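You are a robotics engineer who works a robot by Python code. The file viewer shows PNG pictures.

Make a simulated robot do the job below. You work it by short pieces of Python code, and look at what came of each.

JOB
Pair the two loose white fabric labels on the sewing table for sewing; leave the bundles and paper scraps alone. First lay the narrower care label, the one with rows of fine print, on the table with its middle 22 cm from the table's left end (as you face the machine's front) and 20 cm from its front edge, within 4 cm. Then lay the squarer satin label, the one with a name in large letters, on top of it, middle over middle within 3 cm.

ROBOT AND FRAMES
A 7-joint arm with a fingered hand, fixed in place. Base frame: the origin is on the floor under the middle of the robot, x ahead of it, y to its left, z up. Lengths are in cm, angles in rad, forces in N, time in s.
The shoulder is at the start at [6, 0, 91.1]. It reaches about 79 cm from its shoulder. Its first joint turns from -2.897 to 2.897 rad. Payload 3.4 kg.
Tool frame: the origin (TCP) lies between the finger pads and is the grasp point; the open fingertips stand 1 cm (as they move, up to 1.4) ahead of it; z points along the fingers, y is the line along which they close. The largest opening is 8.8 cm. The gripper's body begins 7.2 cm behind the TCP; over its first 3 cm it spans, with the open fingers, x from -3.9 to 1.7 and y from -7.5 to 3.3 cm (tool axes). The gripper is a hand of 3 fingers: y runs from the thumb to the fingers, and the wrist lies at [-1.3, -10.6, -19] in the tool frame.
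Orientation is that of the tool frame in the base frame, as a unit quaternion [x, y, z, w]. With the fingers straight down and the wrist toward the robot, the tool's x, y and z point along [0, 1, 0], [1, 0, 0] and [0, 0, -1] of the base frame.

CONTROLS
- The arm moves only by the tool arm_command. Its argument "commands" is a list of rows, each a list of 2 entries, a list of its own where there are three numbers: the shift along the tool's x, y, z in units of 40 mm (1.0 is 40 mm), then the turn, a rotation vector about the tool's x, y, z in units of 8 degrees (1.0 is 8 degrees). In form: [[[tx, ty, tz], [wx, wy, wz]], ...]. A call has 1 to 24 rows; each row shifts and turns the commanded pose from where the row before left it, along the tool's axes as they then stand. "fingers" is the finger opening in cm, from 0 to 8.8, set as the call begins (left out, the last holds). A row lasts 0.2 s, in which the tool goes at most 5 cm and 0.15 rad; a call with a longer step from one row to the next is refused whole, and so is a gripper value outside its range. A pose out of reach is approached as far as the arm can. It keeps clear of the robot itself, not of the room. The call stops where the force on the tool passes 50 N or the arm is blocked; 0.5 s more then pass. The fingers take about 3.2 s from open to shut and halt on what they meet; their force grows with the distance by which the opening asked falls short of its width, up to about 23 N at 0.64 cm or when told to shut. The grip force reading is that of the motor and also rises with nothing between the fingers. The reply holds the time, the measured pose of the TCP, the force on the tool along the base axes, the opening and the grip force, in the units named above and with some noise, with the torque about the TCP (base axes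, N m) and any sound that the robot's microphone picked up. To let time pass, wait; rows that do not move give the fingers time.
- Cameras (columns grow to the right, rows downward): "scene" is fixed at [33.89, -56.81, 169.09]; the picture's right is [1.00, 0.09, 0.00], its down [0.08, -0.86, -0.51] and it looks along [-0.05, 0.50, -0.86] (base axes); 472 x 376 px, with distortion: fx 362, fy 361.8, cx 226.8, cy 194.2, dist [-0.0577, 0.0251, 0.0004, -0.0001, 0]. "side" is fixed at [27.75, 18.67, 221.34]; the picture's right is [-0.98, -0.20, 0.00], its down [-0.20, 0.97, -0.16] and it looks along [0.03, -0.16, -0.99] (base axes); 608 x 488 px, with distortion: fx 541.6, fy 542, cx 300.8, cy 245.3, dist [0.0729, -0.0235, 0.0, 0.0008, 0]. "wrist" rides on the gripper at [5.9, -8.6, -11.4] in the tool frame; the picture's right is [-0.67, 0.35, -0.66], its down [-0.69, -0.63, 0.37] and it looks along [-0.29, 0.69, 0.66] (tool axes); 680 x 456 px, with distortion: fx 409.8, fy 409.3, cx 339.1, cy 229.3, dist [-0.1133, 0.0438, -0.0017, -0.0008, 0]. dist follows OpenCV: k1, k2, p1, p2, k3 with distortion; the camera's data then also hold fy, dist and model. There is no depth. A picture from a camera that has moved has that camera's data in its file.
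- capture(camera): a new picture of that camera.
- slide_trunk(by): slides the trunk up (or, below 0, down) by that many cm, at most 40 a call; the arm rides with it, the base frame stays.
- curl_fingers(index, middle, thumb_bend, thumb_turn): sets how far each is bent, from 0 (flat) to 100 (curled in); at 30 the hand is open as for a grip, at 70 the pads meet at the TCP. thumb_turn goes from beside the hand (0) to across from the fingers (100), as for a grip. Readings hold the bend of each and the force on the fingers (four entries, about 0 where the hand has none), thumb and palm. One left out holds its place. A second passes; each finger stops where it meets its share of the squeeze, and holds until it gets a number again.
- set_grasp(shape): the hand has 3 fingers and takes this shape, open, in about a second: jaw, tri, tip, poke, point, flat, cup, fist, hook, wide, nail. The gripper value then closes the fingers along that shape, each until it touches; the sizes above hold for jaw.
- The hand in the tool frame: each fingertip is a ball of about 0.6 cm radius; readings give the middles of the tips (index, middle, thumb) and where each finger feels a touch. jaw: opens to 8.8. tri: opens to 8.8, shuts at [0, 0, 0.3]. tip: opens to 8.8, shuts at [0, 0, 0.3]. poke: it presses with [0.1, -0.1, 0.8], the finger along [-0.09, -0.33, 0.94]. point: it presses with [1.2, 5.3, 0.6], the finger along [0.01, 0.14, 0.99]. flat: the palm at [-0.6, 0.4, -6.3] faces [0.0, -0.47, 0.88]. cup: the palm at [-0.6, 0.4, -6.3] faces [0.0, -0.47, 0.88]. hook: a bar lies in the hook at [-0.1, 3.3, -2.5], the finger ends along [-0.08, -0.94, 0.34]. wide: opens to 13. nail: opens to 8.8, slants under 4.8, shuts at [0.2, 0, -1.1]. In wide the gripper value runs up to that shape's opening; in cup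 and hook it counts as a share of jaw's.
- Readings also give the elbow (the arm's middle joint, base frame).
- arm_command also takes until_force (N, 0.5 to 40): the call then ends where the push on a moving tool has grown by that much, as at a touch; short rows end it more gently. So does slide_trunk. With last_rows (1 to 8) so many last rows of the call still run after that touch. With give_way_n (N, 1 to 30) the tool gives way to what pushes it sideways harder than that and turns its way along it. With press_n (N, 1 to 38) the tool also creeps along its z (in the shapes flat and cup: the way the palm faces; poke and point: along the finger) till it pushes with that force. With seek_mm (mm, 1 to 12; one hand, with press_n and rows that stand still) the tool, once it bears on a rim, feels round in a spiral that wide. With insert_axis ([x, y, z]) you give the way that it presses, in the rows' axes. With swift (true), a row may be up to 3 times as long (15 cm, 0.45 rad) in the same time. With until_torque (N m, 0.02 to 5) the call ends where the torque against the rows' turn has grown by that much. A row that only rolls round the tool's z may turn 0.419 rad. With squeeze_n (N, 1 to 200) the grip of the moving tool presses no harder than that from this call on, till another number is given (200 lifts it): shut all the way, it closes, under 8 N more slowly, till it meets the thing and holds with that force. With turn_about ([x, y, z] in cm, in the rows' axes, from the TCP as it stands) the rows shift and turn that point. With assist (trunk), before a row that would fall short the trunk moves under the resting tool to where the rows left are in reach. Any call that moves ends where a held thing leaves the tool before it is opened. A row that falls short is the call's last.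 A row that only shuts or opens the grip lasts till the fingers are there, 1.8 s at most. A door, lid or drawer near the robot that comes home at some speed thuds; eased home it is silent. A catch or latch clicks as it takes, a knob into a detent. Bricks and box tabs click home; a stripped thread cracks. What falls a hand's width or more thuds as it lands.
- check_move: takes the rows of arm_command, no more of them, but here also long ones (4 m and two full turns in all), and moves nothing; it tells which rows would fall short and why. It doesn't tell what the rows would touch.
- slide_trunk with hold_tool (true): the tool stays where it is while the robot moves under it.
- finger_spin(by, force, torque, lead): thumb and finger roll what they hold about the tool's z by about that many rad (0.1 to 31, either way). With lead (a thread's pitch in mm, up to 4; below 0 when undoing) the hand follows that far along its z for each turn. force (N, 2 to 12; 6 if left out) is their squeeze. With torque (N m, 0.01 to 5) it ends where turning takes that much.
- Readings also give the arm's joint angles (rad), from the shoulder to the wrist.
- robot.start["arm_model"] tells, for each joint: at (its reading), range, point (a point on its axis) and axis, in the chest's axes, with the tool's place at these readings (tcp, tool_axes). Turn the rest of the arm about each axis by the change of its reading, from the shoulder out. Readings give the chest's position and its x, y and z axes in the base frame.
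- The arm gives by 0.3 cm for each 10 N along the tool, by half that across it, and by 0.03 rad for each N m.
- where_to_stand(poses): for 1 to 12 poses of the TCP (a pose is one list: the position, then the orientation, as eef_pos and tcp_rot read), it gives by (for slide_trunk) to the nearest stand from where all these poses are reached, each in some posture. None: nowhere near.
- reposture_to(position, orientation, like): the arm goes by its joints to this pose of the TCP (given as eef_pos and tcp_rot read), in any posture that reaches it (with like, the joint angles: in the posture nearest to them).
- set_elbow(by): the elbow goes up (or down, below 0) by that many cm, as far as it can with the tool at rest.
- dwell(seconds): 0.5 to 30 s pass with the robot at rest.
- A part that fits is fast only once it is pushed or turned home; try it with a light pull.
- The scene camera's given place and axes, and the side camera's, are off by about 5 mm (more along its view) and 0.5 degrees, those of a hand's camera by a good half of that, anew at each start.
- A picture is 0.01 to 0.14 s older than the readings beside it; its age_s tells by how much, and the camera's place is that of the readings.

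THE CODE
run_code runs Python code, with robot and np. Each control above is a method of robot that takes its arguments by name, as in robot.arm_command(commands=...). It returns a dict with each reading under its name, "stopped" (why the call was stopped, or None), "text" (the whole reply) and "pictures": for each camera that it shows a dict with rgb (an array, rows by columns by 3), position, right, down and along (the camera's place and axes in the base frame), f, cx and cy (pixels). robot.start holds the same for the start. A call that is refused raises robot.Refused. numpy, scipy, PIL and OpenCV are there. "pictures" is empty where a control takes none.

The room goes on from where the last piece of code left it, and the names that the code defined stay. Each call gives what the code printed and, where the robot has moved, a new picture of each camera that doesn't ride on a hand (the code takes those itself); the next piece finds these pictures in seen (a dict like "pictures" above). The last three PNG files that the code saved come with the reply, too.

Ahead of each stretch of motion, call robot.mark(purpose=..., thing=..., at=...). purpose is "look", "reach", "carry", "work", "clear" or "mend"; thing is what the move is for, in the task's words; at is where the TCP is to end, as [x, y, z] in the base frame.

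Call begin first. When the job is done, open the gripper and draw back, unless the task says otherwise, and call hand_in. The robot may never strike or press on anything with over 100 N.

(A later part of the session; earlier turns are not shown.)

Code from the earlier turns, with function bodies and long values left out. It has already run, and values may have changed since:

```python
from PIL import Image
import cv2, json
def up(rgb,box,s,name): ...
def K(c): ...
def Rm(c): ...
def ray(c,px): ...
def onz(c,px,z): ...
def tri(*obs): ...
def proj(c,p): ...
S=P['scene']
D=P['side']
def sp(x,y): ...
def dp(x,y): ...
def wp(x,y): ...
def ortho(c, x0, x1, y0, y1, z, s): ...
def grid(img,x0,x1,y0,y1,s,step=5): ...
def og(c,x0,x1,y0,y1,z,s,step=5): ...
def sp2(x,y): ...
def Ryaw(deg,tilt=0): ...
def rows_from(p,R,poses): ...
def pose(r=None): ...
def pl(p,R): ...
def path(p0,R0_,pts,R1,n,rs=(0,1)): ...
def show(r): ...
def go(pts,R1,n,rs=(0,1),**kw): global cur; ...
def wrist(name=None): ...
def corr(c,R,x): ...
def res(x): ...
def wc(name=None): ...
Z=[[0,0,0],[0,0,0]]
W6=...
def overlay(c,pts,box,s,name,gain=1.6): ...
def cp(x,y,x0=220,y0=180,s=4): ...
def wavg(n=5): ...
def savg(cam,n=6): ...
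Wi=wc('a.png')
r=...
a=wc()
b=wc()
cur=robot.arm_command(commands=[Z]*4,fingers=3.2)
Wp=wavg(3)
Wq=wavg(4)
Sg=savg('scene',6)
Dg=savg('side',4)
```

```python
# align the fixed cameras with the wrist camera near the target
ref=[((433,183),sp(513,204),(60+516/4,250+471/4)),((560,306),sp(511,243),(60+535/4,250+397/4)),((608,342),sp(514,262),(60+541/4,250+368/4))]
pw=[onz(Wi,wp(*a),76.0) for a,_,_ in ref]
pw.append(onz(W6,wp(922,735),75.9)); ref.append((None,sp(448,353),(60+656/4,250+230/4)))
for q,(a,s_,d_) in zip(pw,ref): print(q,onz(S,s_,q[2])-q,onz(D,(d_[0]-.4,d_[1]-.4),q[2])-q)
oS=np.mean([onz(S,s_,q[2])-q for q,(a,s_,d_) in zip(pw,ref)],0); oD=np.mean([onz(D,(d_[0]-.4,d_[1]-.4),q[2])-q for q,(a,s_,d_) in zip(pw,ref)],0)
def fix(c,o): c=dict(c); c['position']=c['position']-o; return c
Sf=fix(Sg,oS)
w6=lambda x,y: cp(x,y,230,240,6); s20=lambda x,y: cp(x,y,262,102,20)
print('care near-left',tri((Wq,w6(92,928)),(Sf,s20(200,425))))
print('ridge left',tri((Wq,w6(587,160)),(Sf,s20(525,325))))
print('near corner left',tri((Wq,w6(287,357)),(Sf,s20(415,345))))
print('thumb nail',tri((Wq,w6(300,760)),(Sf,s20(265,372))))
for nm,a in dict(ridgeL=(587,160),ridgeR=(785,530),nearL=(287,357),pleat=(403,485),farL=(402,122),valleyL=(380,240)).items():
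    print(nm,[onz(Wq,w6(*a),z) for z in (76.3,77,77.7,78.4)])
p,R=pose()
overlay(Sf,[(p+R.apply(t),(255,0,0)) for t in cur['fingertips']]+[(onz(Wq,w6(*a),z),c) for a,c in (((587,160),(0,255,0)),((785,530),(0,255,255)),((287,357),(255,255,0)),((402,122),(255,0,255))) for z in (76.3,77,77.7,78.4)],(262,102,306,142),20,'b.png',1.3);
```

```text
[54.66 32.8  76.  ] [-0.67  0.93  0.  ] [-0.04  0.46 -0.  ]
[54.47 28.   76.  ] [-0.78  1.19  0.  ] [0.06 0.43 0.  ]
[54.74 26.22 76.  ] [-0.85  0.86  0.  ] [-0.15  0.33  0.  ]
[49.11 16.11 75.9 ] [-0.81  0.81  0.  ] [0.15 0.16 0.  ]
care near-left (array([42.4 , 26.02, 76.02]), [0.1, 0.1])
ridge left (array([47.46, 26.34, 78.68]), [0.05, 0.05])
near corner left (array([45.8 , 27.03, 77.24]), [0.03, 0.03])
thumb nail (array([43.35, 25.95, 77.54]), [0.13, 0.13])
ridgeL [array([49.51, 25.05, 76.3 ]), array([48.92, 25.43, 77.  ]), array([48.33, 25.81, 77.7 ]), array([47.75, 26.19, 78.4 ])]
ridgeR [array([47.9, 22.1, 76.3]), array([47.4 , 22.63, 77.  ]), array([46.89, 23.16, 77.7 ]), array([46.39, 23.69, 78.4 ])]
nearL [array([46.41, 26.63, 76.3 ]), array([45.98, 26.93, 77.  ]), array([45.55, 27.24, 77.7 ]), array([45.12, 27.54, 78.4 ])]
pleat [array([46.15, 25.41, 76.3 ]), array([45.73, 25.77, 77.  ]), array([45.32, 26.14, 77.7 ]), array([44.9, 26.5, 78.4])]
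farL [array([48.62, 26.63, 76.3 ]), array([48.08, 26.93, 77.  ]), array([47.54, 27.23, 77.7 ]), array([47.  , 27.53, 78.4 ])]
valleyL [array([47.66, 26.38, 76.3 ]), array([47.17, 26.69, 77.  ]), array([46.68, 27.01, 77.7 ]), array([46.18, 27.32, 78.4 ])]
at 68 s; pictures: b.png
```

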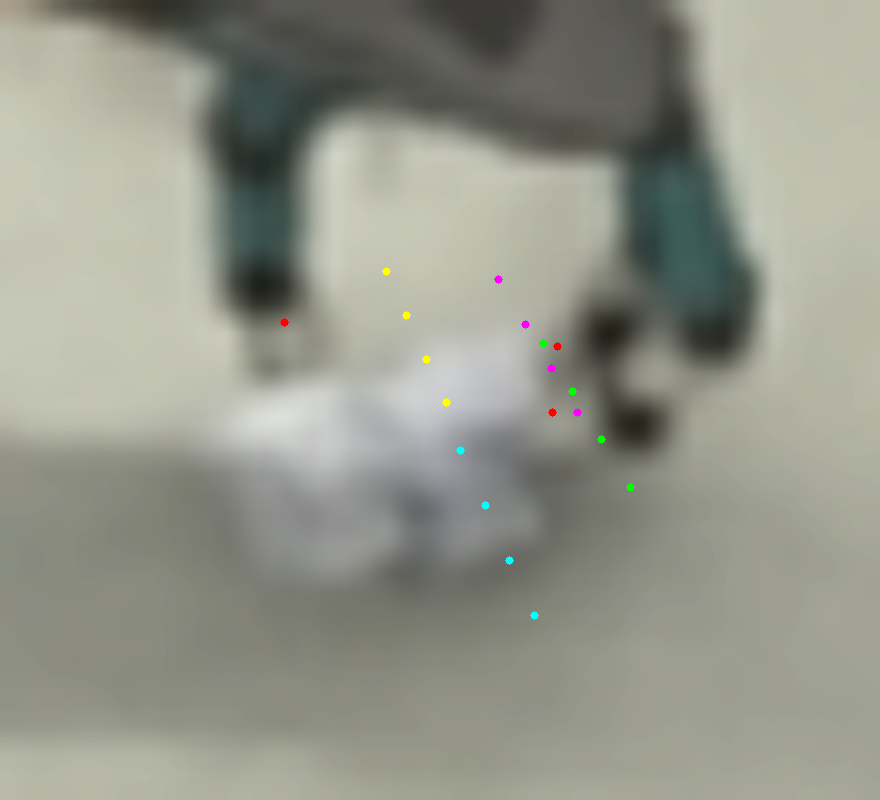

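```python
p,R=pose()
pts=[[45.9,25.85,80.5],[46.2,25.3,82.0]]
ck=robot.check_move(commands=rows_from(p,R,path(p,R,pts,Ryaw(-55),14,(0.25,1))))['text'];print(ck)
ps=path(p,R,[[45.9,25.85,80.3]],Ryaw(-5),3)
ps+=path(*ps[-1],[[46.2,25.3,82.0]],Ryaw(-55),10)
if ck.startswith('every'):
    robot.mark(purpose='look',thing='satin label',at=[46.2,25.3,82.0])
    cur=robot.arm_command(commands=rows_from(p,R,ps)); show(cur); print(cur['elbow'])
    Wr=wavg(4); u=proj(Wr,[46,25,77])[0].astype(int); bx=(u[0]-85,u[1]-85,u[0]+85,u[1]+85); print(bx)
    overlay(Wr,[],bx,6,'a.png',1.4)
    Sg=savg('scene',6); up(Sg['rgb'],(262,102,306,142),20,'b.png')
    Dg=savg('side',4); up(Dg['rgb'],(200,320,260,370),16,'c.png')
```

```text
every row is in reach
fingertips at the last pose, as now bent (base frame): [[47.9, 23.8, 81.6], [46.7, 22.9, 81.6], [44.9, 27.2, 81.8]]
{'stopped': None, 'time_s': 71.4, 'eef_pos': [46.32, 25.36, 81.9], 'tcp_rot': [0.954, 0.299, -0.001, -0.002], 'force': [-0.2, 0.1, 0.1], 'gripper_width': 3.32, 'grip_force': 0.0, 'finger forces': [0.1, 0.0, 0.0, 0.1, 0.0, 0.0], 'fingertips': [[0.5, 2.19, 0.32], [-1.0, 2.23, 0.29], [0.01, -2.35, 0.12]], 'joint angles': [1.773, -1.173, 1.253, 0.981, 0.773, 1.766, 1.033]}
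[13.73, 22.56, 86.43]
(np.int64(181), np.int64(250), np.int64(351), np.int64(420))
at 71 s; pictures: scene, side, a.png, b.png, c.png
```

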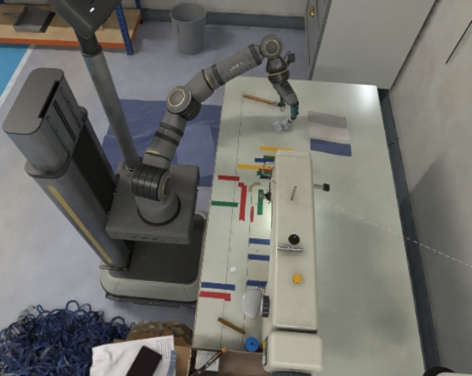

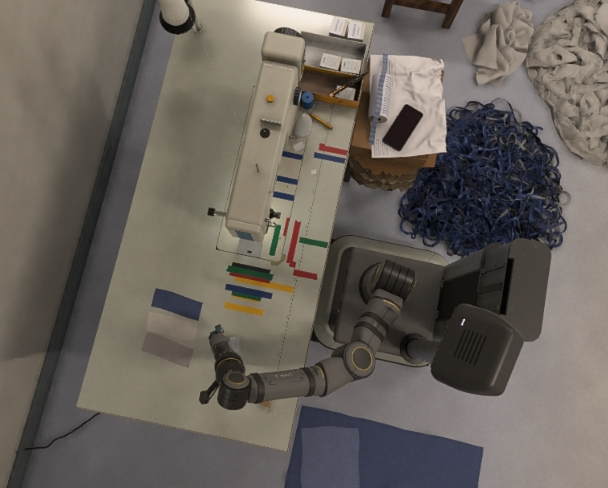

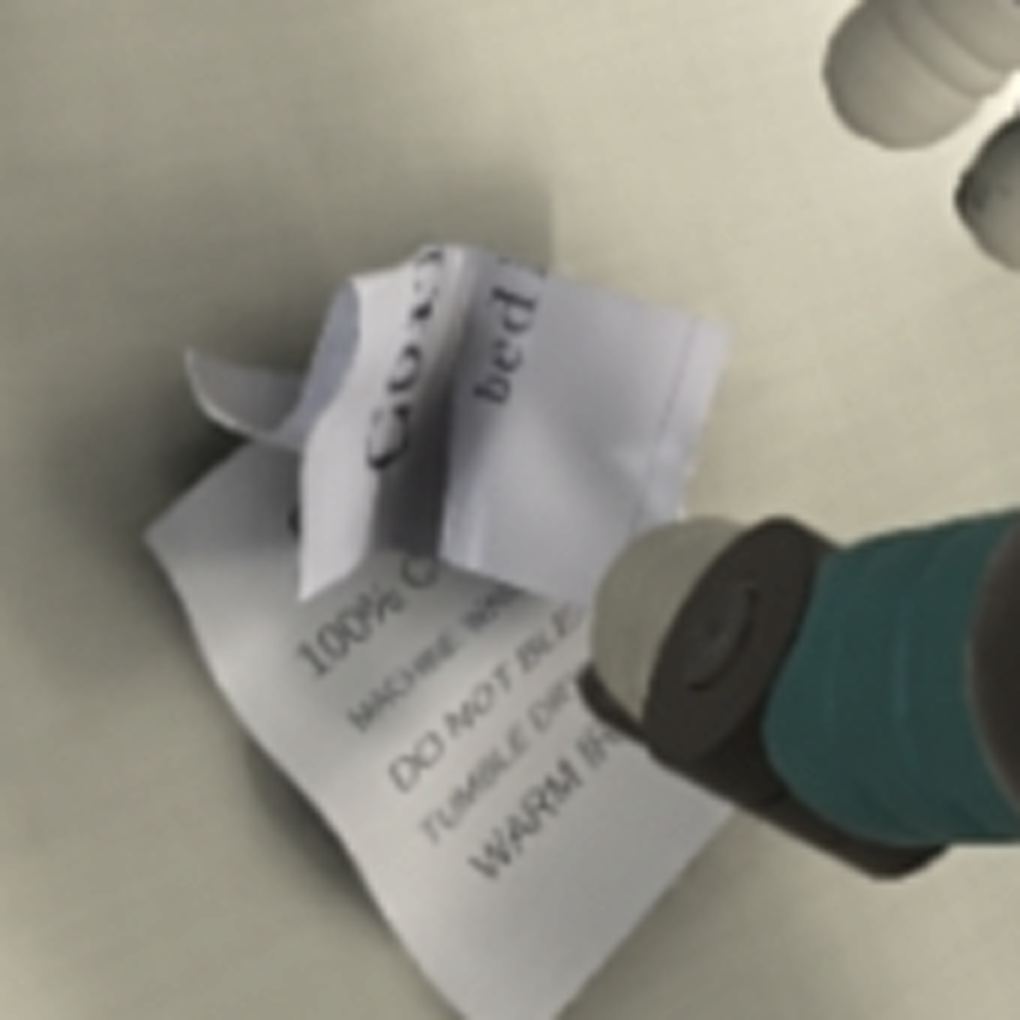

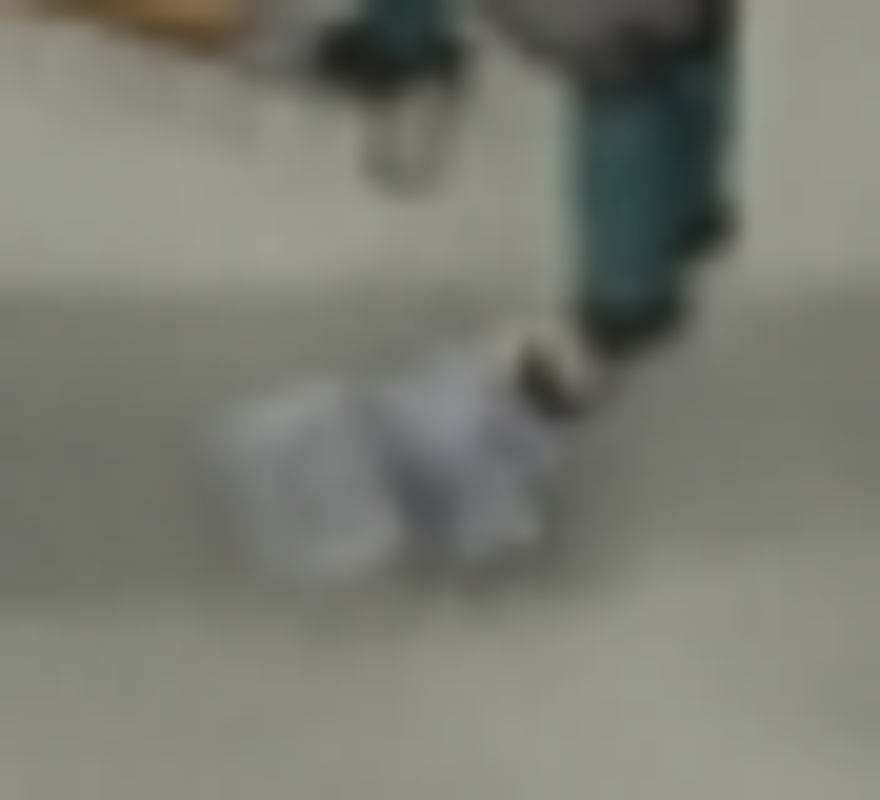

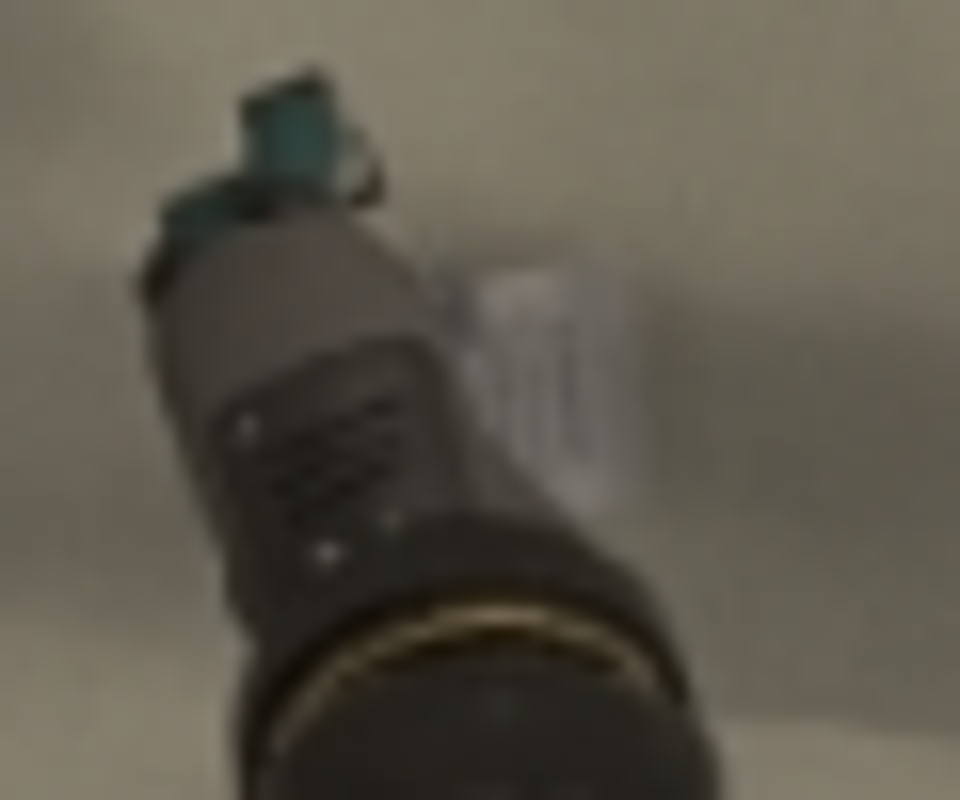

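```python
def virt(c,tgt,f=2400,n=900,gain=1.4):
    a=np.array(tgt,float)-c['position']; a/=np.linalg.norm(a); rt=np.cross(a,[0,0,1.]); rt/=np.linalg.norm(rt); dn=np.cross(a,rt)
    v=dict(position=c['position'],right=rt,down=dn,along=a,f=f,fy=f,cx=n/2,cy=n/2,dist=np.zeros(5))
    U,V=np.meshgrid(np.arange(n),np.arange(n)); d=np.stack([(U-n/2)/f,(V-n/2)/f,np.ones_like(U,float)],-1).reshape(-1,3)@Rm(v).T
    q=d@Rm(c); x=q[:,0]/q[:,2]; y=q[:,1]/q[:,2]; r2=x*x+y*y
    k1,k2,p1,p2,k3=c['dist']; ff=1+k1*r2+k2*r2*r2
    uu=(x*ff+2*p1*x*y+p2*(r2+2*x*x))*c['f']+c['cx']; vv=(y*ff+p1*(r2+2*y*y)+2*p2*x*y)*c['fy']+c['cy']
    v['rgb']=np.clip(cv2.remap(c['rgb'],uu.reshape(n,n).astype('f4'),vv.reshape(n,n).astype('f4'),cv2.INTER_CUBIC)*gain,0,255).astype('u1'); return v
Vq=virt(Wq,[46,25,77],2000); Vr=virt(Wr,[46,25,77],2400)
Image.fromarray(Vq['rgb']).save('a.png'); Image.fromarray(Vr['rgb']).save('b.png')
r6=lambda x,y: cp(x,y,181,250,6)
for nm,a,b in [('ridgeL',(587,160),(352,278)),('nearL',(287,357),(302,602)),('farL',(402,122),(188,348)),('pleat',(403,485),(441,560)),('ridgeR',(785,530),(730,325)),('careFL',(224,203),(144,537)),('b',(565,425),(490,398)),('C',(455,362),(385,440)),('1',(235,450),(310,660))]:
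    print(nm,tri((Wq,w6(*a)),(Wr,r6(*b))))
print(Wr['position'])
```

```text
ridgeL (array([48.02, 26.14, 77.98]), [0.15, 0.15])
nearL (array([45.96, 26.95, 77.02]), [0.01, 0.01])
farL (array([47.95, 27.1 , 77.09]), [0.12, 0.12])
pleat (array([45.87, 25.65, 76.78]), [0.01, 0.01])
ridgeR (array([46.8 , 23.21, 77.89]), [0.08, 0.08])
careFL (array([46.78, 27.77, 76.73]), [0.04, 0.04])
b (array([46.91, 24.81, 76.98]), [0.05, 0.05])
C (array([46.87, 25.73, 76.81]), [0.04, 0.04])
1 (array([45.53, 26.73, 76.42]), [0.0, 0.0])
[46.42 35.81 93.36]
at 71 s; pictures: a.png, b.png
```

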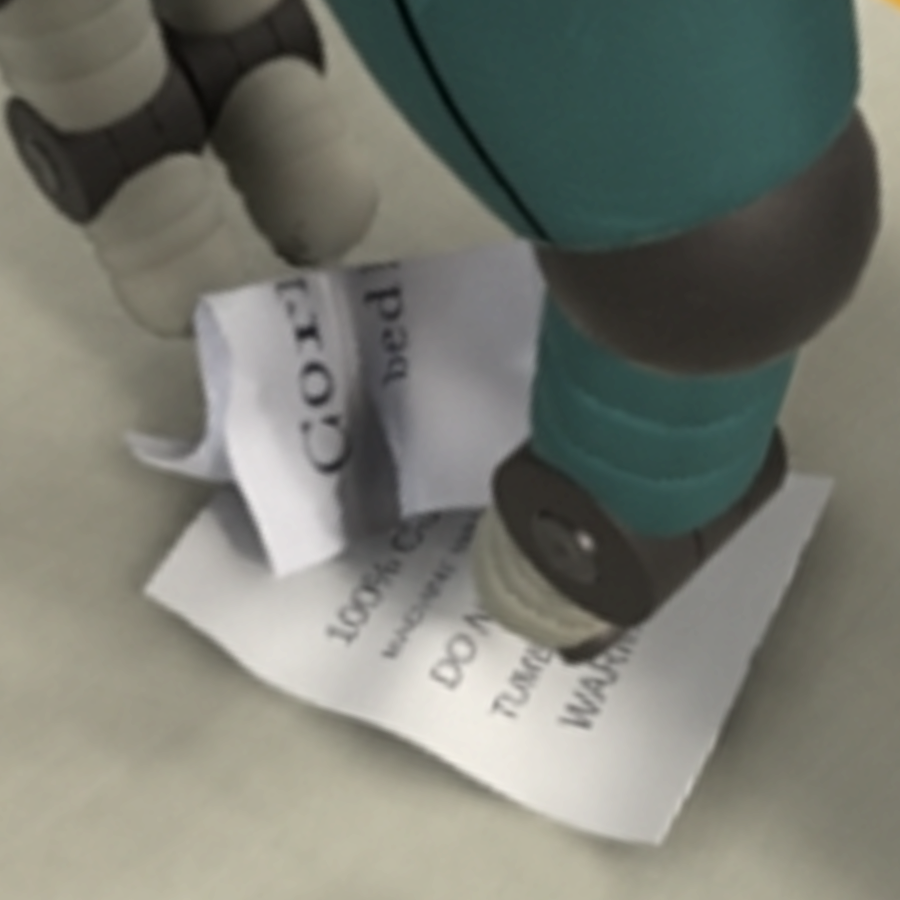

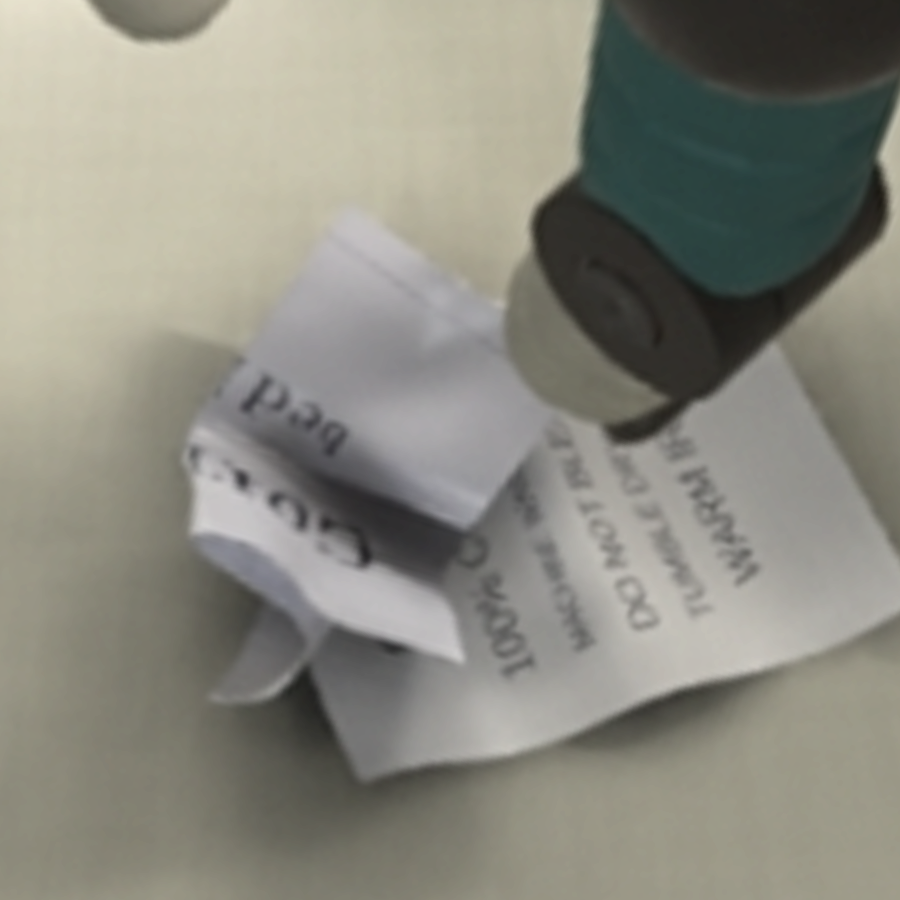

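```python
Rt=Ryaw(-14,-18)
nail=np.array([0,-1.85,1.1])
g=np.array([46.0,25.6,79.6])-Rt.apply(nail); print(g)
p,R=pose()
ck=robot.check_move(commands=rows_from(p,R,path(p,R,[g],Rt,11)+[(g-[0,0,3.6],Rt)]))['text'];print(ck)
if ck.startswith('every'):
    robot.mark(purpose='mend',thing='satin label',at=[float(g[0]),float(g[1]),77.7])
    r=go([g],Rt,11,fingers=2.3); print(r['elbow'])
    Ws=wavg(4); Vs=virt(Ws,[46.5,25,77],2400); Image.fromarray(Vs['rgb']).save('a.png')
    Sg=savg('scene',6); up(Sg['rgb'],(262,102,306,142),20,'b.png')
```

```text
[47.38 25.26 81.22]
every row is in reach
fingertips at the last pose, as now bent (base frame): [[49.6, 25.1, 78.1], [49.2, 23.7, 78.1], [45.3, 25.7, 76.8]]
{'stopped': None, 'time_s': 74.5, 'eef_pos': [47.26, 25.17, 81.29], 'tcp_rot': [0.779, 0.608, 0.096, 0.123], 'force': [0.5, -0.1, 0.3], 'gripper_width': 2.2, 'grip_force': 0.0, 'finger forces': [0.1, 0.1, 0.0, 0.1, 0.1, 0.0], 'fingertips': [[0.55, 1.73, 0.28], [-0.86, 1.71, 0.41], [0.03, -1.78, 0.22]], 'joint angles': [1.279, -1.187, 1.211, 1.693, 0.845, 0.934, 0.339]}
[2.43, 23.51, 86.36]
at 75 s; pictures: scene, side, a.png, b.png
```

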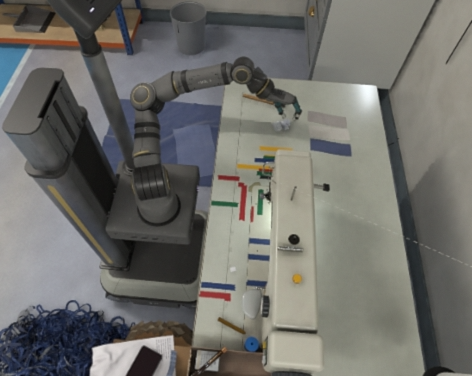

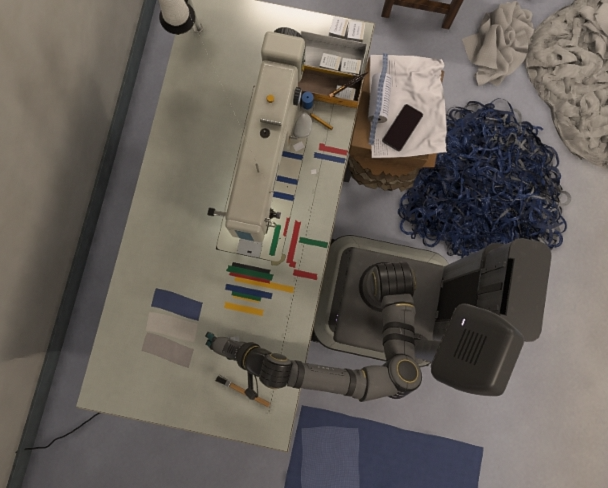

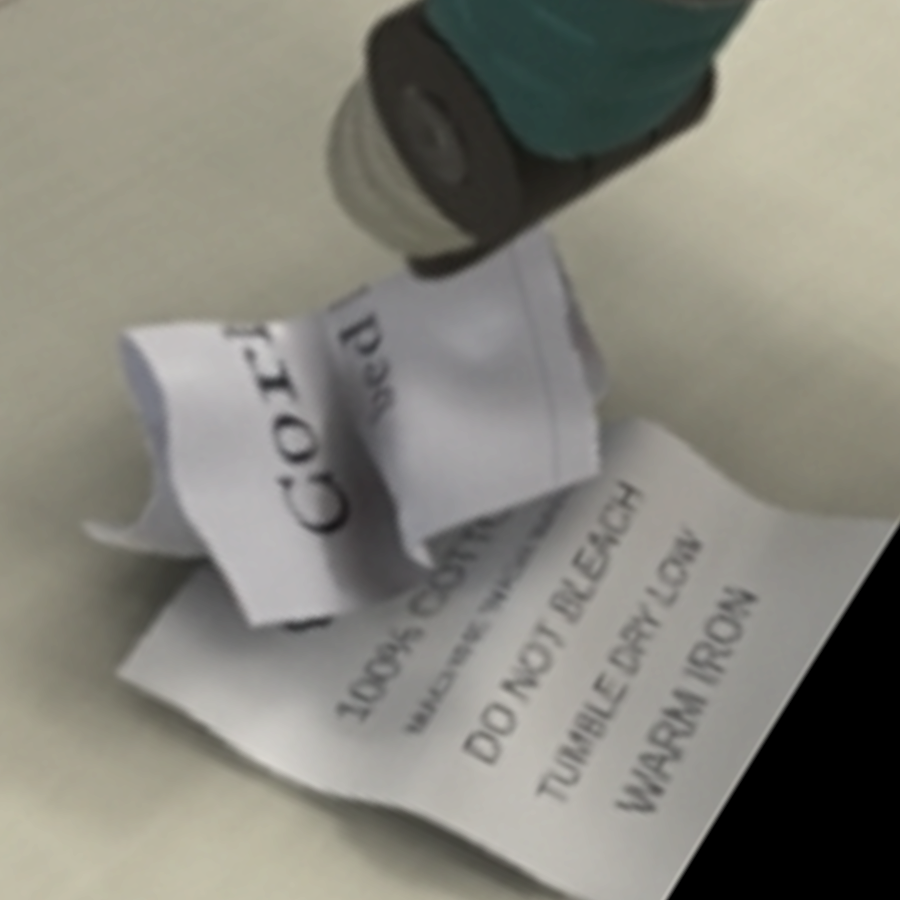

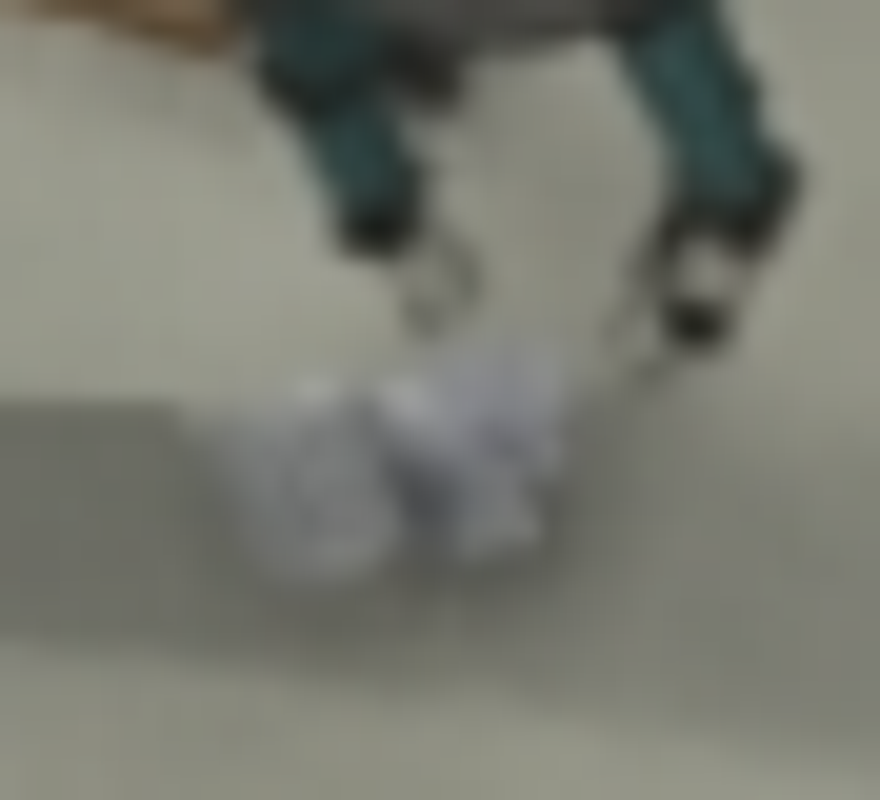

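```python
T={}
for nm,a,b in [('ridgeL',(122,330),(193,535)),('nearL',(251,628),(465,663)),('farL',(82,527),(210,697)),('pleat',(414,543),(468,526)),('ridgeR',(548,228),(352,205)),('careFL',(118,673),(362,780)),('b',(378,408),(335,438)),('C',(315,505),(345,547)),('1',(352,712),(517,670)),('ridgeM',(315,318),(195,425)),('W',(635,803),(745,578)),('D',(485,748),(650,620))]:
    T[nm],e=tri((Vs,a),(Vr,b)); print(nm,T[nm],e)
for nm,a in dict(nearR=(598,470),valleyR=(606,385),groove=(355,607),valleyL=(200,555)).items():
    print(nm,[onz(Vs,a,z) for z in (76.0,76.4,76.8,77.2)])
p,R=pose(); print([p+R.apply(t) for t in cur['fingertips']])
# the nail's tip, in the tool frame
for z in (1.0,1.1,1.2):
    o,d=ray(Vs,(440,275)); o=R.inv().apply(o-p); d=R.inv().apply(d); print(o+d*(z-o[2])/d[2])
```

```text
ridgeL [47.93 26.72 78.45] [0.08, 0.08]
nearL [45.97 27.32 77.42] [0.1, 0.1]
farL [47.93 27.26 76.91] [0.1, 0.1]
pleat [45.89 25.92 77.2 ] [0.05, 0.05]
ridgeR [46.74 23.63 78.31] [0.12, 0.12]
careFL [46.78 27.91 76.75] [0.08, 0.08]
b [46.93 25.23 77.41] [0.1, 0.1]
C [46.87 25.95 76.93] [0.09, 0.09]
1 [45.54 26.86 76.48] [0.08, 0.08]
ridgeM [48.06 24.89 77.29] [0.02, 0.02]
W [43.63 26.04 76.43] [0.06, 0.06]
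D [44.48 26.62 76.8 ] [0.07, 0.07]
nearR [array([46.23, 23.61, 76.  ]), array([45.97, 23.92, 76.4 ]), array([45.71, 24.22, 76.8 ]), array([45.45, 24.53, 77.2 ])]
valleyR [array([46.85, 22.83, 76.  ]), array([46.57, 23.16, 76.4 ]), array([46.3 , 23.49, 76.8 ]), array([46.02, 23.82, 77.2 ])]
groove [array([46.53, 25.98, 76.  ]), array([46.27, 26.21, 76.4 ]), array([46.  , 26.45, 76.8 ]), array([45.73, 26.69, 77.2 ])]
valleyL [array([47.76, 26.45, 76.  ]), array([47.46, 26.67, 76.4 ]), array([47.16, 26.9 , 76.8 ]), array([46.85, 27.12, 77.2 ])]
[array([49.07, 25.28, 81.56]), array([48.75, 23.91, 81.43]), array([45.69, 25.59, 80.53])]
[ 0.31 -2.08  1.  ]
[ 0.26 -2.03  1.1 ]
[ 0.21 -1.98  1.2 ]
at 75 s; pictures: none, as the robot has not moved
```

```python
Rt=Ryaw(-23,-18); nail=np.array([0,-2.05,1.1])
g1=np.array([46.4,25.75,77.8])-Rt.apply(nail); g2=np.array([46.35,25.75,75.85])-Rt.apply(nail); print(g2)
r=go([g1,g2],Rt,12,(0,0.5),until_force=2.0)
def tips():
    p,R=pose(); print('tips',[p+R.apply(t) for t in cur['fingertips']])
def look(tgt=[46.8,25.3,76.8],f=2100):
    Wx=wavg(3); V=virt(Wx,tgt,f); Image.fromarray(V['rgb']).save('a.png')
    Sx=savg('scene',4); up(Sx['rgb'],(262,102,306,142),20,'b.png'); tips(); return V
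V1=look()
```

```text
[47.83 25.12 77.53]
{'stopped': None, 'time_s': 77.4, 'eef_pos': [47.94, 25.14, 77.54], 'tcp_rot': [0.824, 0.544, 0.087, 0.131], 'force': [0.1, 0.6, 0.5], 'gripper_width': 2.23, 'grip_force': 0.1, 'finger forces': [0.1, 0.1, 0.1, 0.1, 0.1, 0.1], 'fingertips': [[0.55, 1.73, 0.28], [-0.86, 1.71, 0.41], [-0.01, -1.72, 0.12]], 'joint angles': [1.304, -1.194, 1.34, 1.656, 0.653, 0.923, 0.635]}
tips [array([49.75, 24.97, 77.81]), array([49.21, 23.66, 77.68]), array([46.47, 25.76, 76.89])]
at 77 s; pictures: scene, side, a.png, b.png
```

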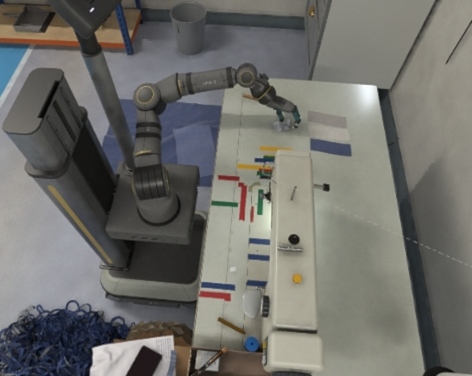

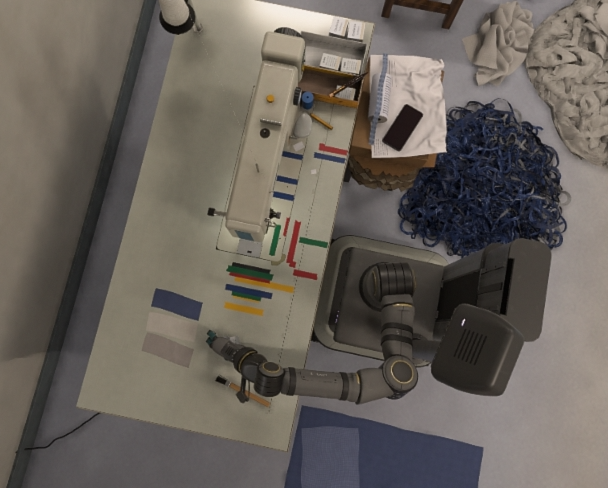

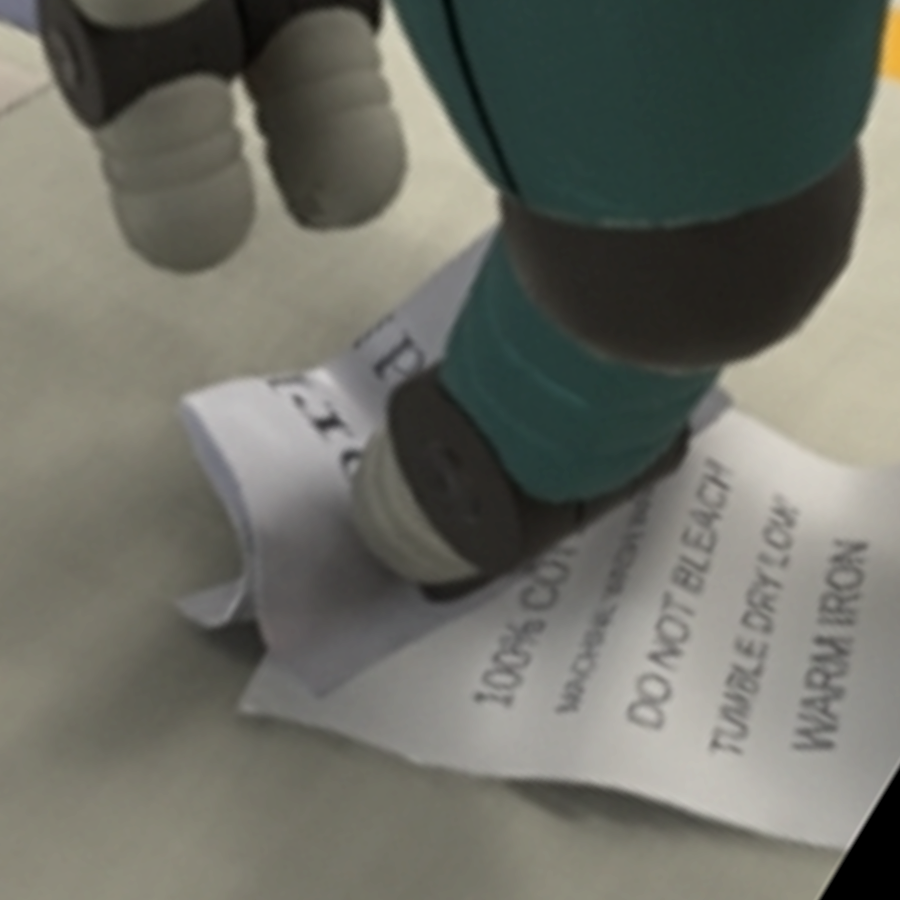

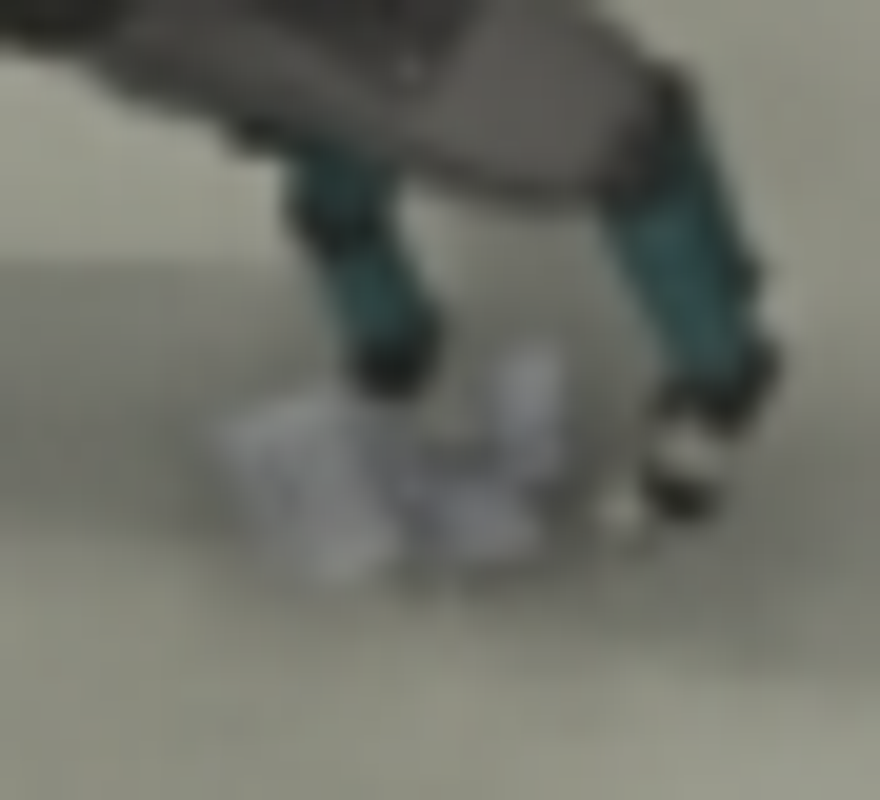

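```python
p,R=pose(); n0=p+R.apply([0,-2.0,1.0]); print('nail',n0)
for nm,a in dict(ridgeM=(325,368),ridgeL=(185,398),farL=(176,603),valleyL=(245,580)).items():
    print(nm,[(onz(V1,a,z),round(float(np.linalg.norm(onz(V1,a,z)-n0)),1)) for z in (76.2,76.7,77.2,77.7)])
Rt=Ryaw(-23,-10); fw=Ryaw(-23).apply([0,1,0])
g=n0+0.25*fw-Rt.apply([0,-1.5,1.0]); print(g)
r=go([g],Rt,3,fingers=1.3)
V2=look()
```

```text
nail [46.48 25.77 75.97]
ridgeM [(array([48.8 , 24.32, 76.2 ]), 2.7), (array([48.31, 24.89, 76.7 ]), 2.2), (array([47.83, 25.46, 77.2 ]), 1.9), (array([47.34, 26.03, 77.7 ]), 2.0)]
ridgeL [(array([49.43, 25.33, 76.2 ]), 3.0), (array([48.91, 25.85, 76.7 ]), 2.5), (array([48.39, 26.36, 77.2 ]), 2.4), (array([47.87, 26.88, 77.7 ]), 2.5)]
farL [(array([47.76, 27.27, 76.2 ]), 2.0), (array([47.32, 27.69, 76.7 ]), 2.2), (array([46.89, 28.1 , 77.2 ]), 2.7), (array([46.46, 28.52, 77.7 ]), 3.3)]
valleyL [(array([47.53, 26.79, 76.2 ]), 1.5), (array([47.11, 27.23, 76.7 ]), 1.8), (array([46.69, 27.67, 77.2 ]), 2.3), (array([46.27, 28.11, 77.7 ]), 2.9)]
[47.91 25.16 77.21]
{'stopped': None, 'time_s': 78.6, 'eef_pos': [47.8, 25.06, 77.28], 'tcp_rot': [0.829, 0.552, 0.051, 0.073], 'force': [0.9, 0.8, 0.1], 'gripper_width': 1.16, 'grip_force': 0.0, 'finger forces': [0.0, 0.1, 0.1, 0.1, 0.0, 0.0], 'fingertips': [[0.55, 0.77, 0.22], [-0.92, 0.89, 0.2], [0.11, -0.4, -0.03]], 'joint angles': [1.368, -1.094, 1.382, 1.59, 0.667, 1.011, 0.586]}
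tips [array([48.75, 25.26, 77.2 ]), array([48.29, 23.86, 77.24]), array([47.47, 25.32, 77.24])]
at 79 s; pictures: scene, side, a.png, b.png
```

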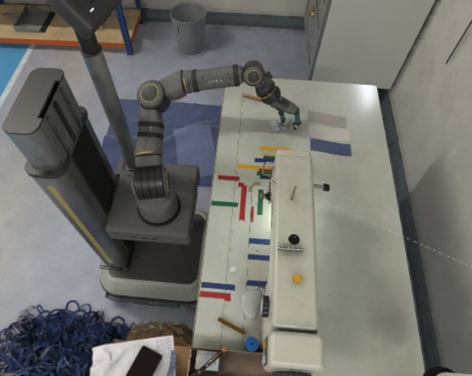

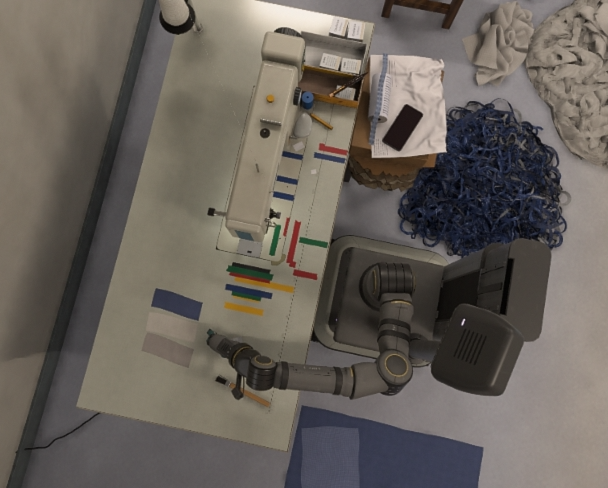

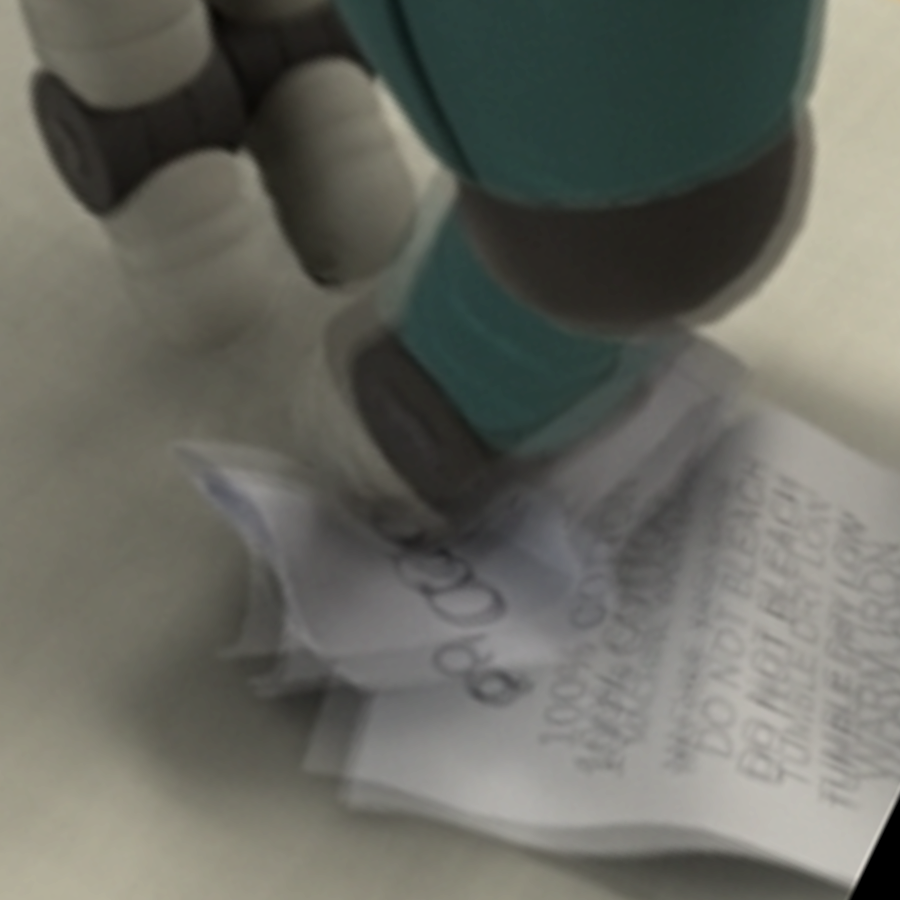

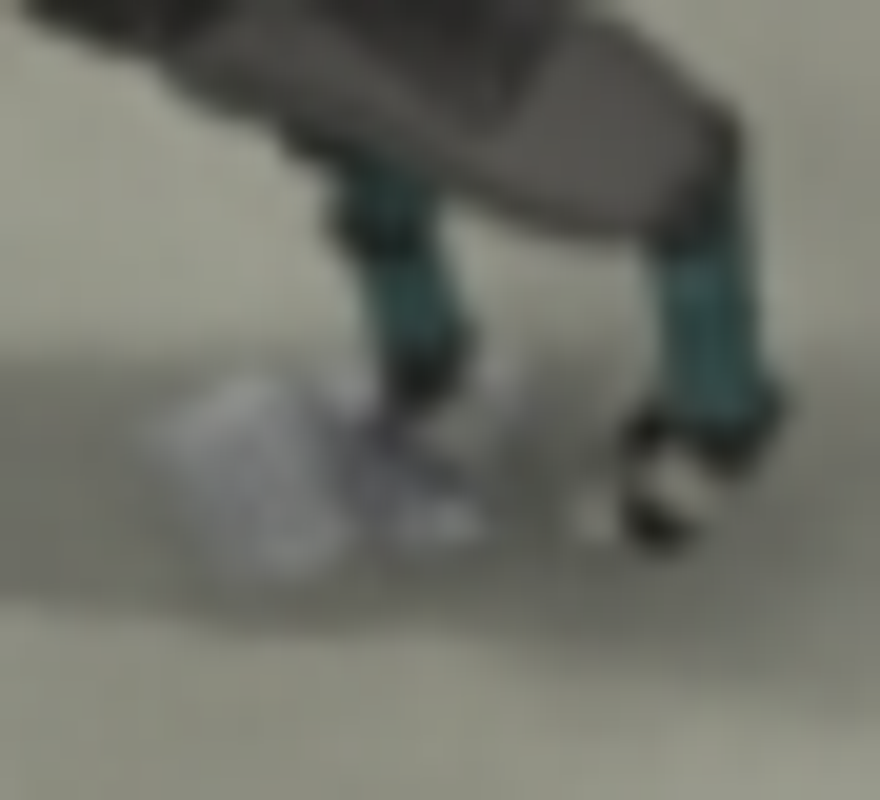

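```python
print(r['text'])
ims=[virt(wc(),[46,25.3,76.8],1500,700) for _ in range(2)]
Image.fromarray(np.hstack([v['rgb'] for v in ims])).save('a.png')
Sx=savg('scene',2); up(Sx['rgb'],(262,102,306,142),20,'b.png')
```

```text
time_s: 78.6
eef_pos: [47.8, 25.06, 77.28]
tcp_rot: [0.829, 0.552, 0.051, 0.073]
force: [0.9, 0.8, 0.1]
ft_torque: [-0.04, -0.01, 0.05]
gripper_width: 1.16
grip_force: 0.0
shape: jaw
bend: [70.0, 68.0, 65.0, 100.0]
finger forces: [0.0, 0.1, 0.1, 0.1, 0.0, 0.0]
fingertips: [[0.55, 0.77, 0.22], [-0.92, 0.89, 0.2], [0.11, -0.4, -0.03]]
joint angles: [1.368, -1.094, 1.382, 1.59, 0.667, 1.011, 0.586]
elbow: [4.64, 23.16, 87.52]
joints allow a turn about the tool's z of: [1.222, -2.793]
trunk travel left (down, up): [-22.5, 36.5]
chest position: [0.03, 0.12, 75.06]
chest axes: [[1.0, 0.0, 0.0005], [0.0, 1.0, -0.0013], [-0.0005, 0.0013, 1.0]]
at 79 s; pictures: a.png, b.png
```

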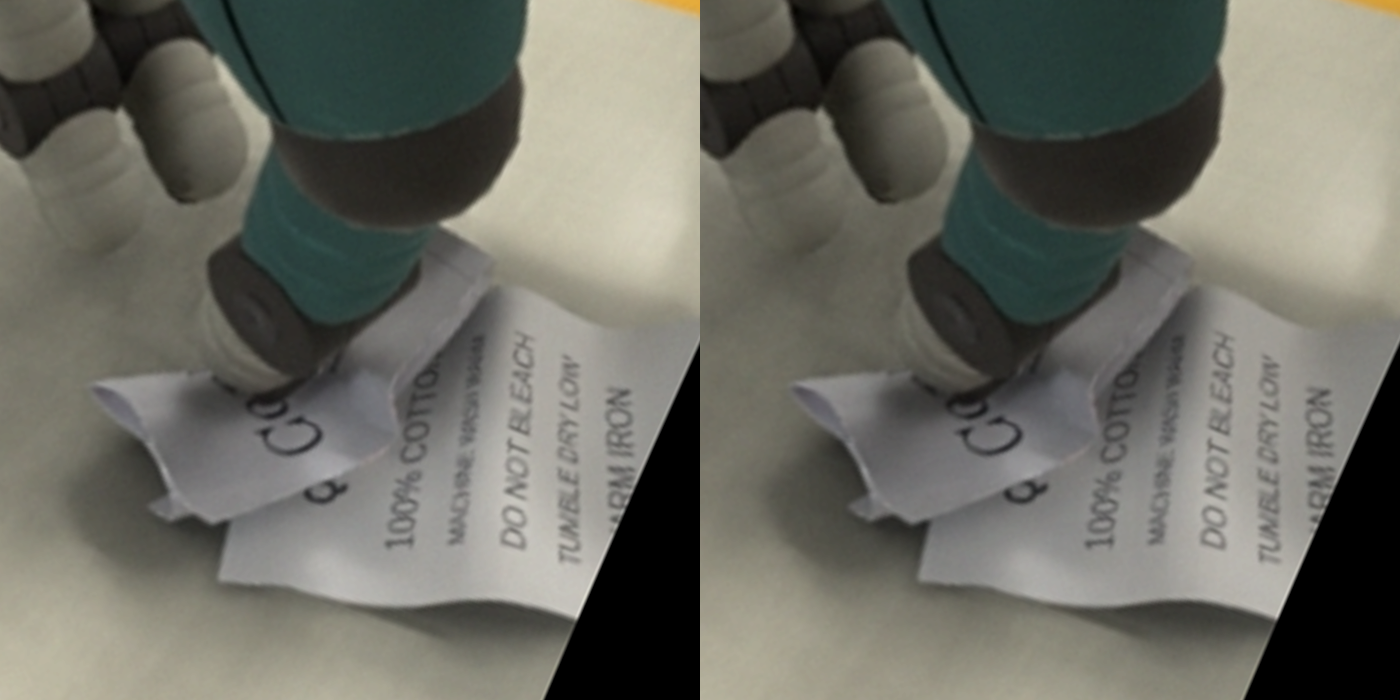

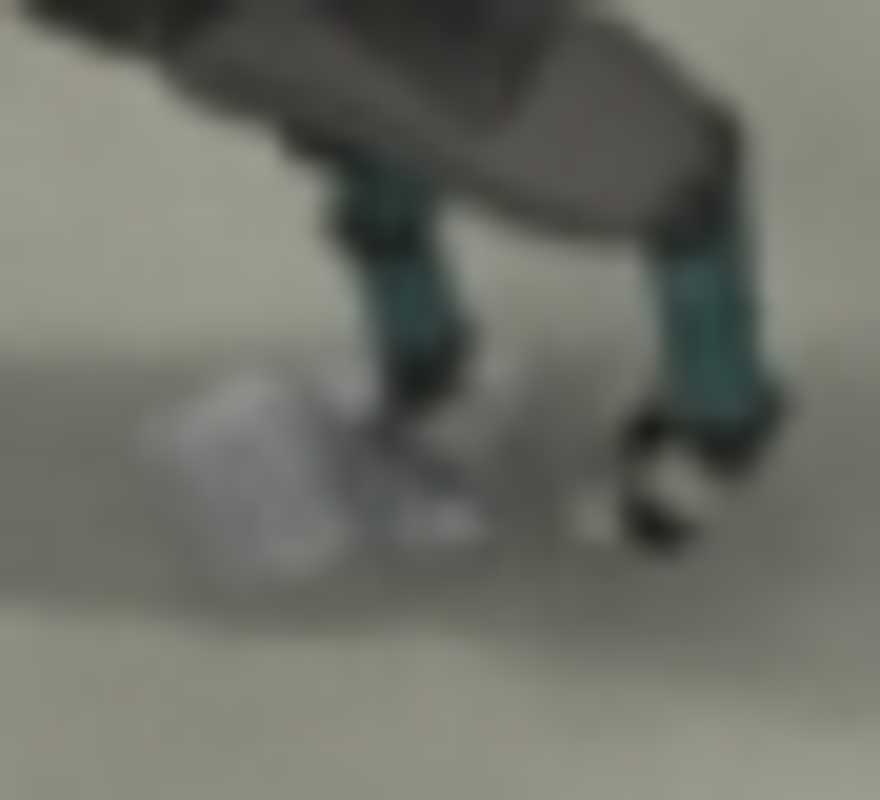

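```python
p,R=pose()
r=go([p+[0,0,1.2],p+[-0.3,0.1,2.8]],Ryaw(-23,-6),6)
V3=look([46,25.3,76.8],2100); W3b=wavg(3)
```

```text
{'stopped': None, 'time_s': 80.8, 'eef_pos': [47.54, 25.29, 80.11], 'tcp_rot': [0.833, 0.55, 0.027, 0.045], 'force': [-0.9, 0.2, -0.4], 'gripper_width': 1.27, 'grip_force': 0.1, 'finger forces': [0.0, 0.0, 0.0, 0.1, 0.1, 0.1], 'fingertips': [[0.43, 1.2, 0.34], [-0.9, 1.3, 0.34], [0.02, -1.26, 0.34]], 'joint angles': [1.436, -1.021, 1.379, 1.459, 0.637, 1.15, 0.576]}
tips [array([48.84, 25.2 , 79.9 ]), array([48.41, 23.94, 79.91]), array([46.43, 25.78, 79.64])]
at 81 s; pictures: scene, side, a.png, b.png
```

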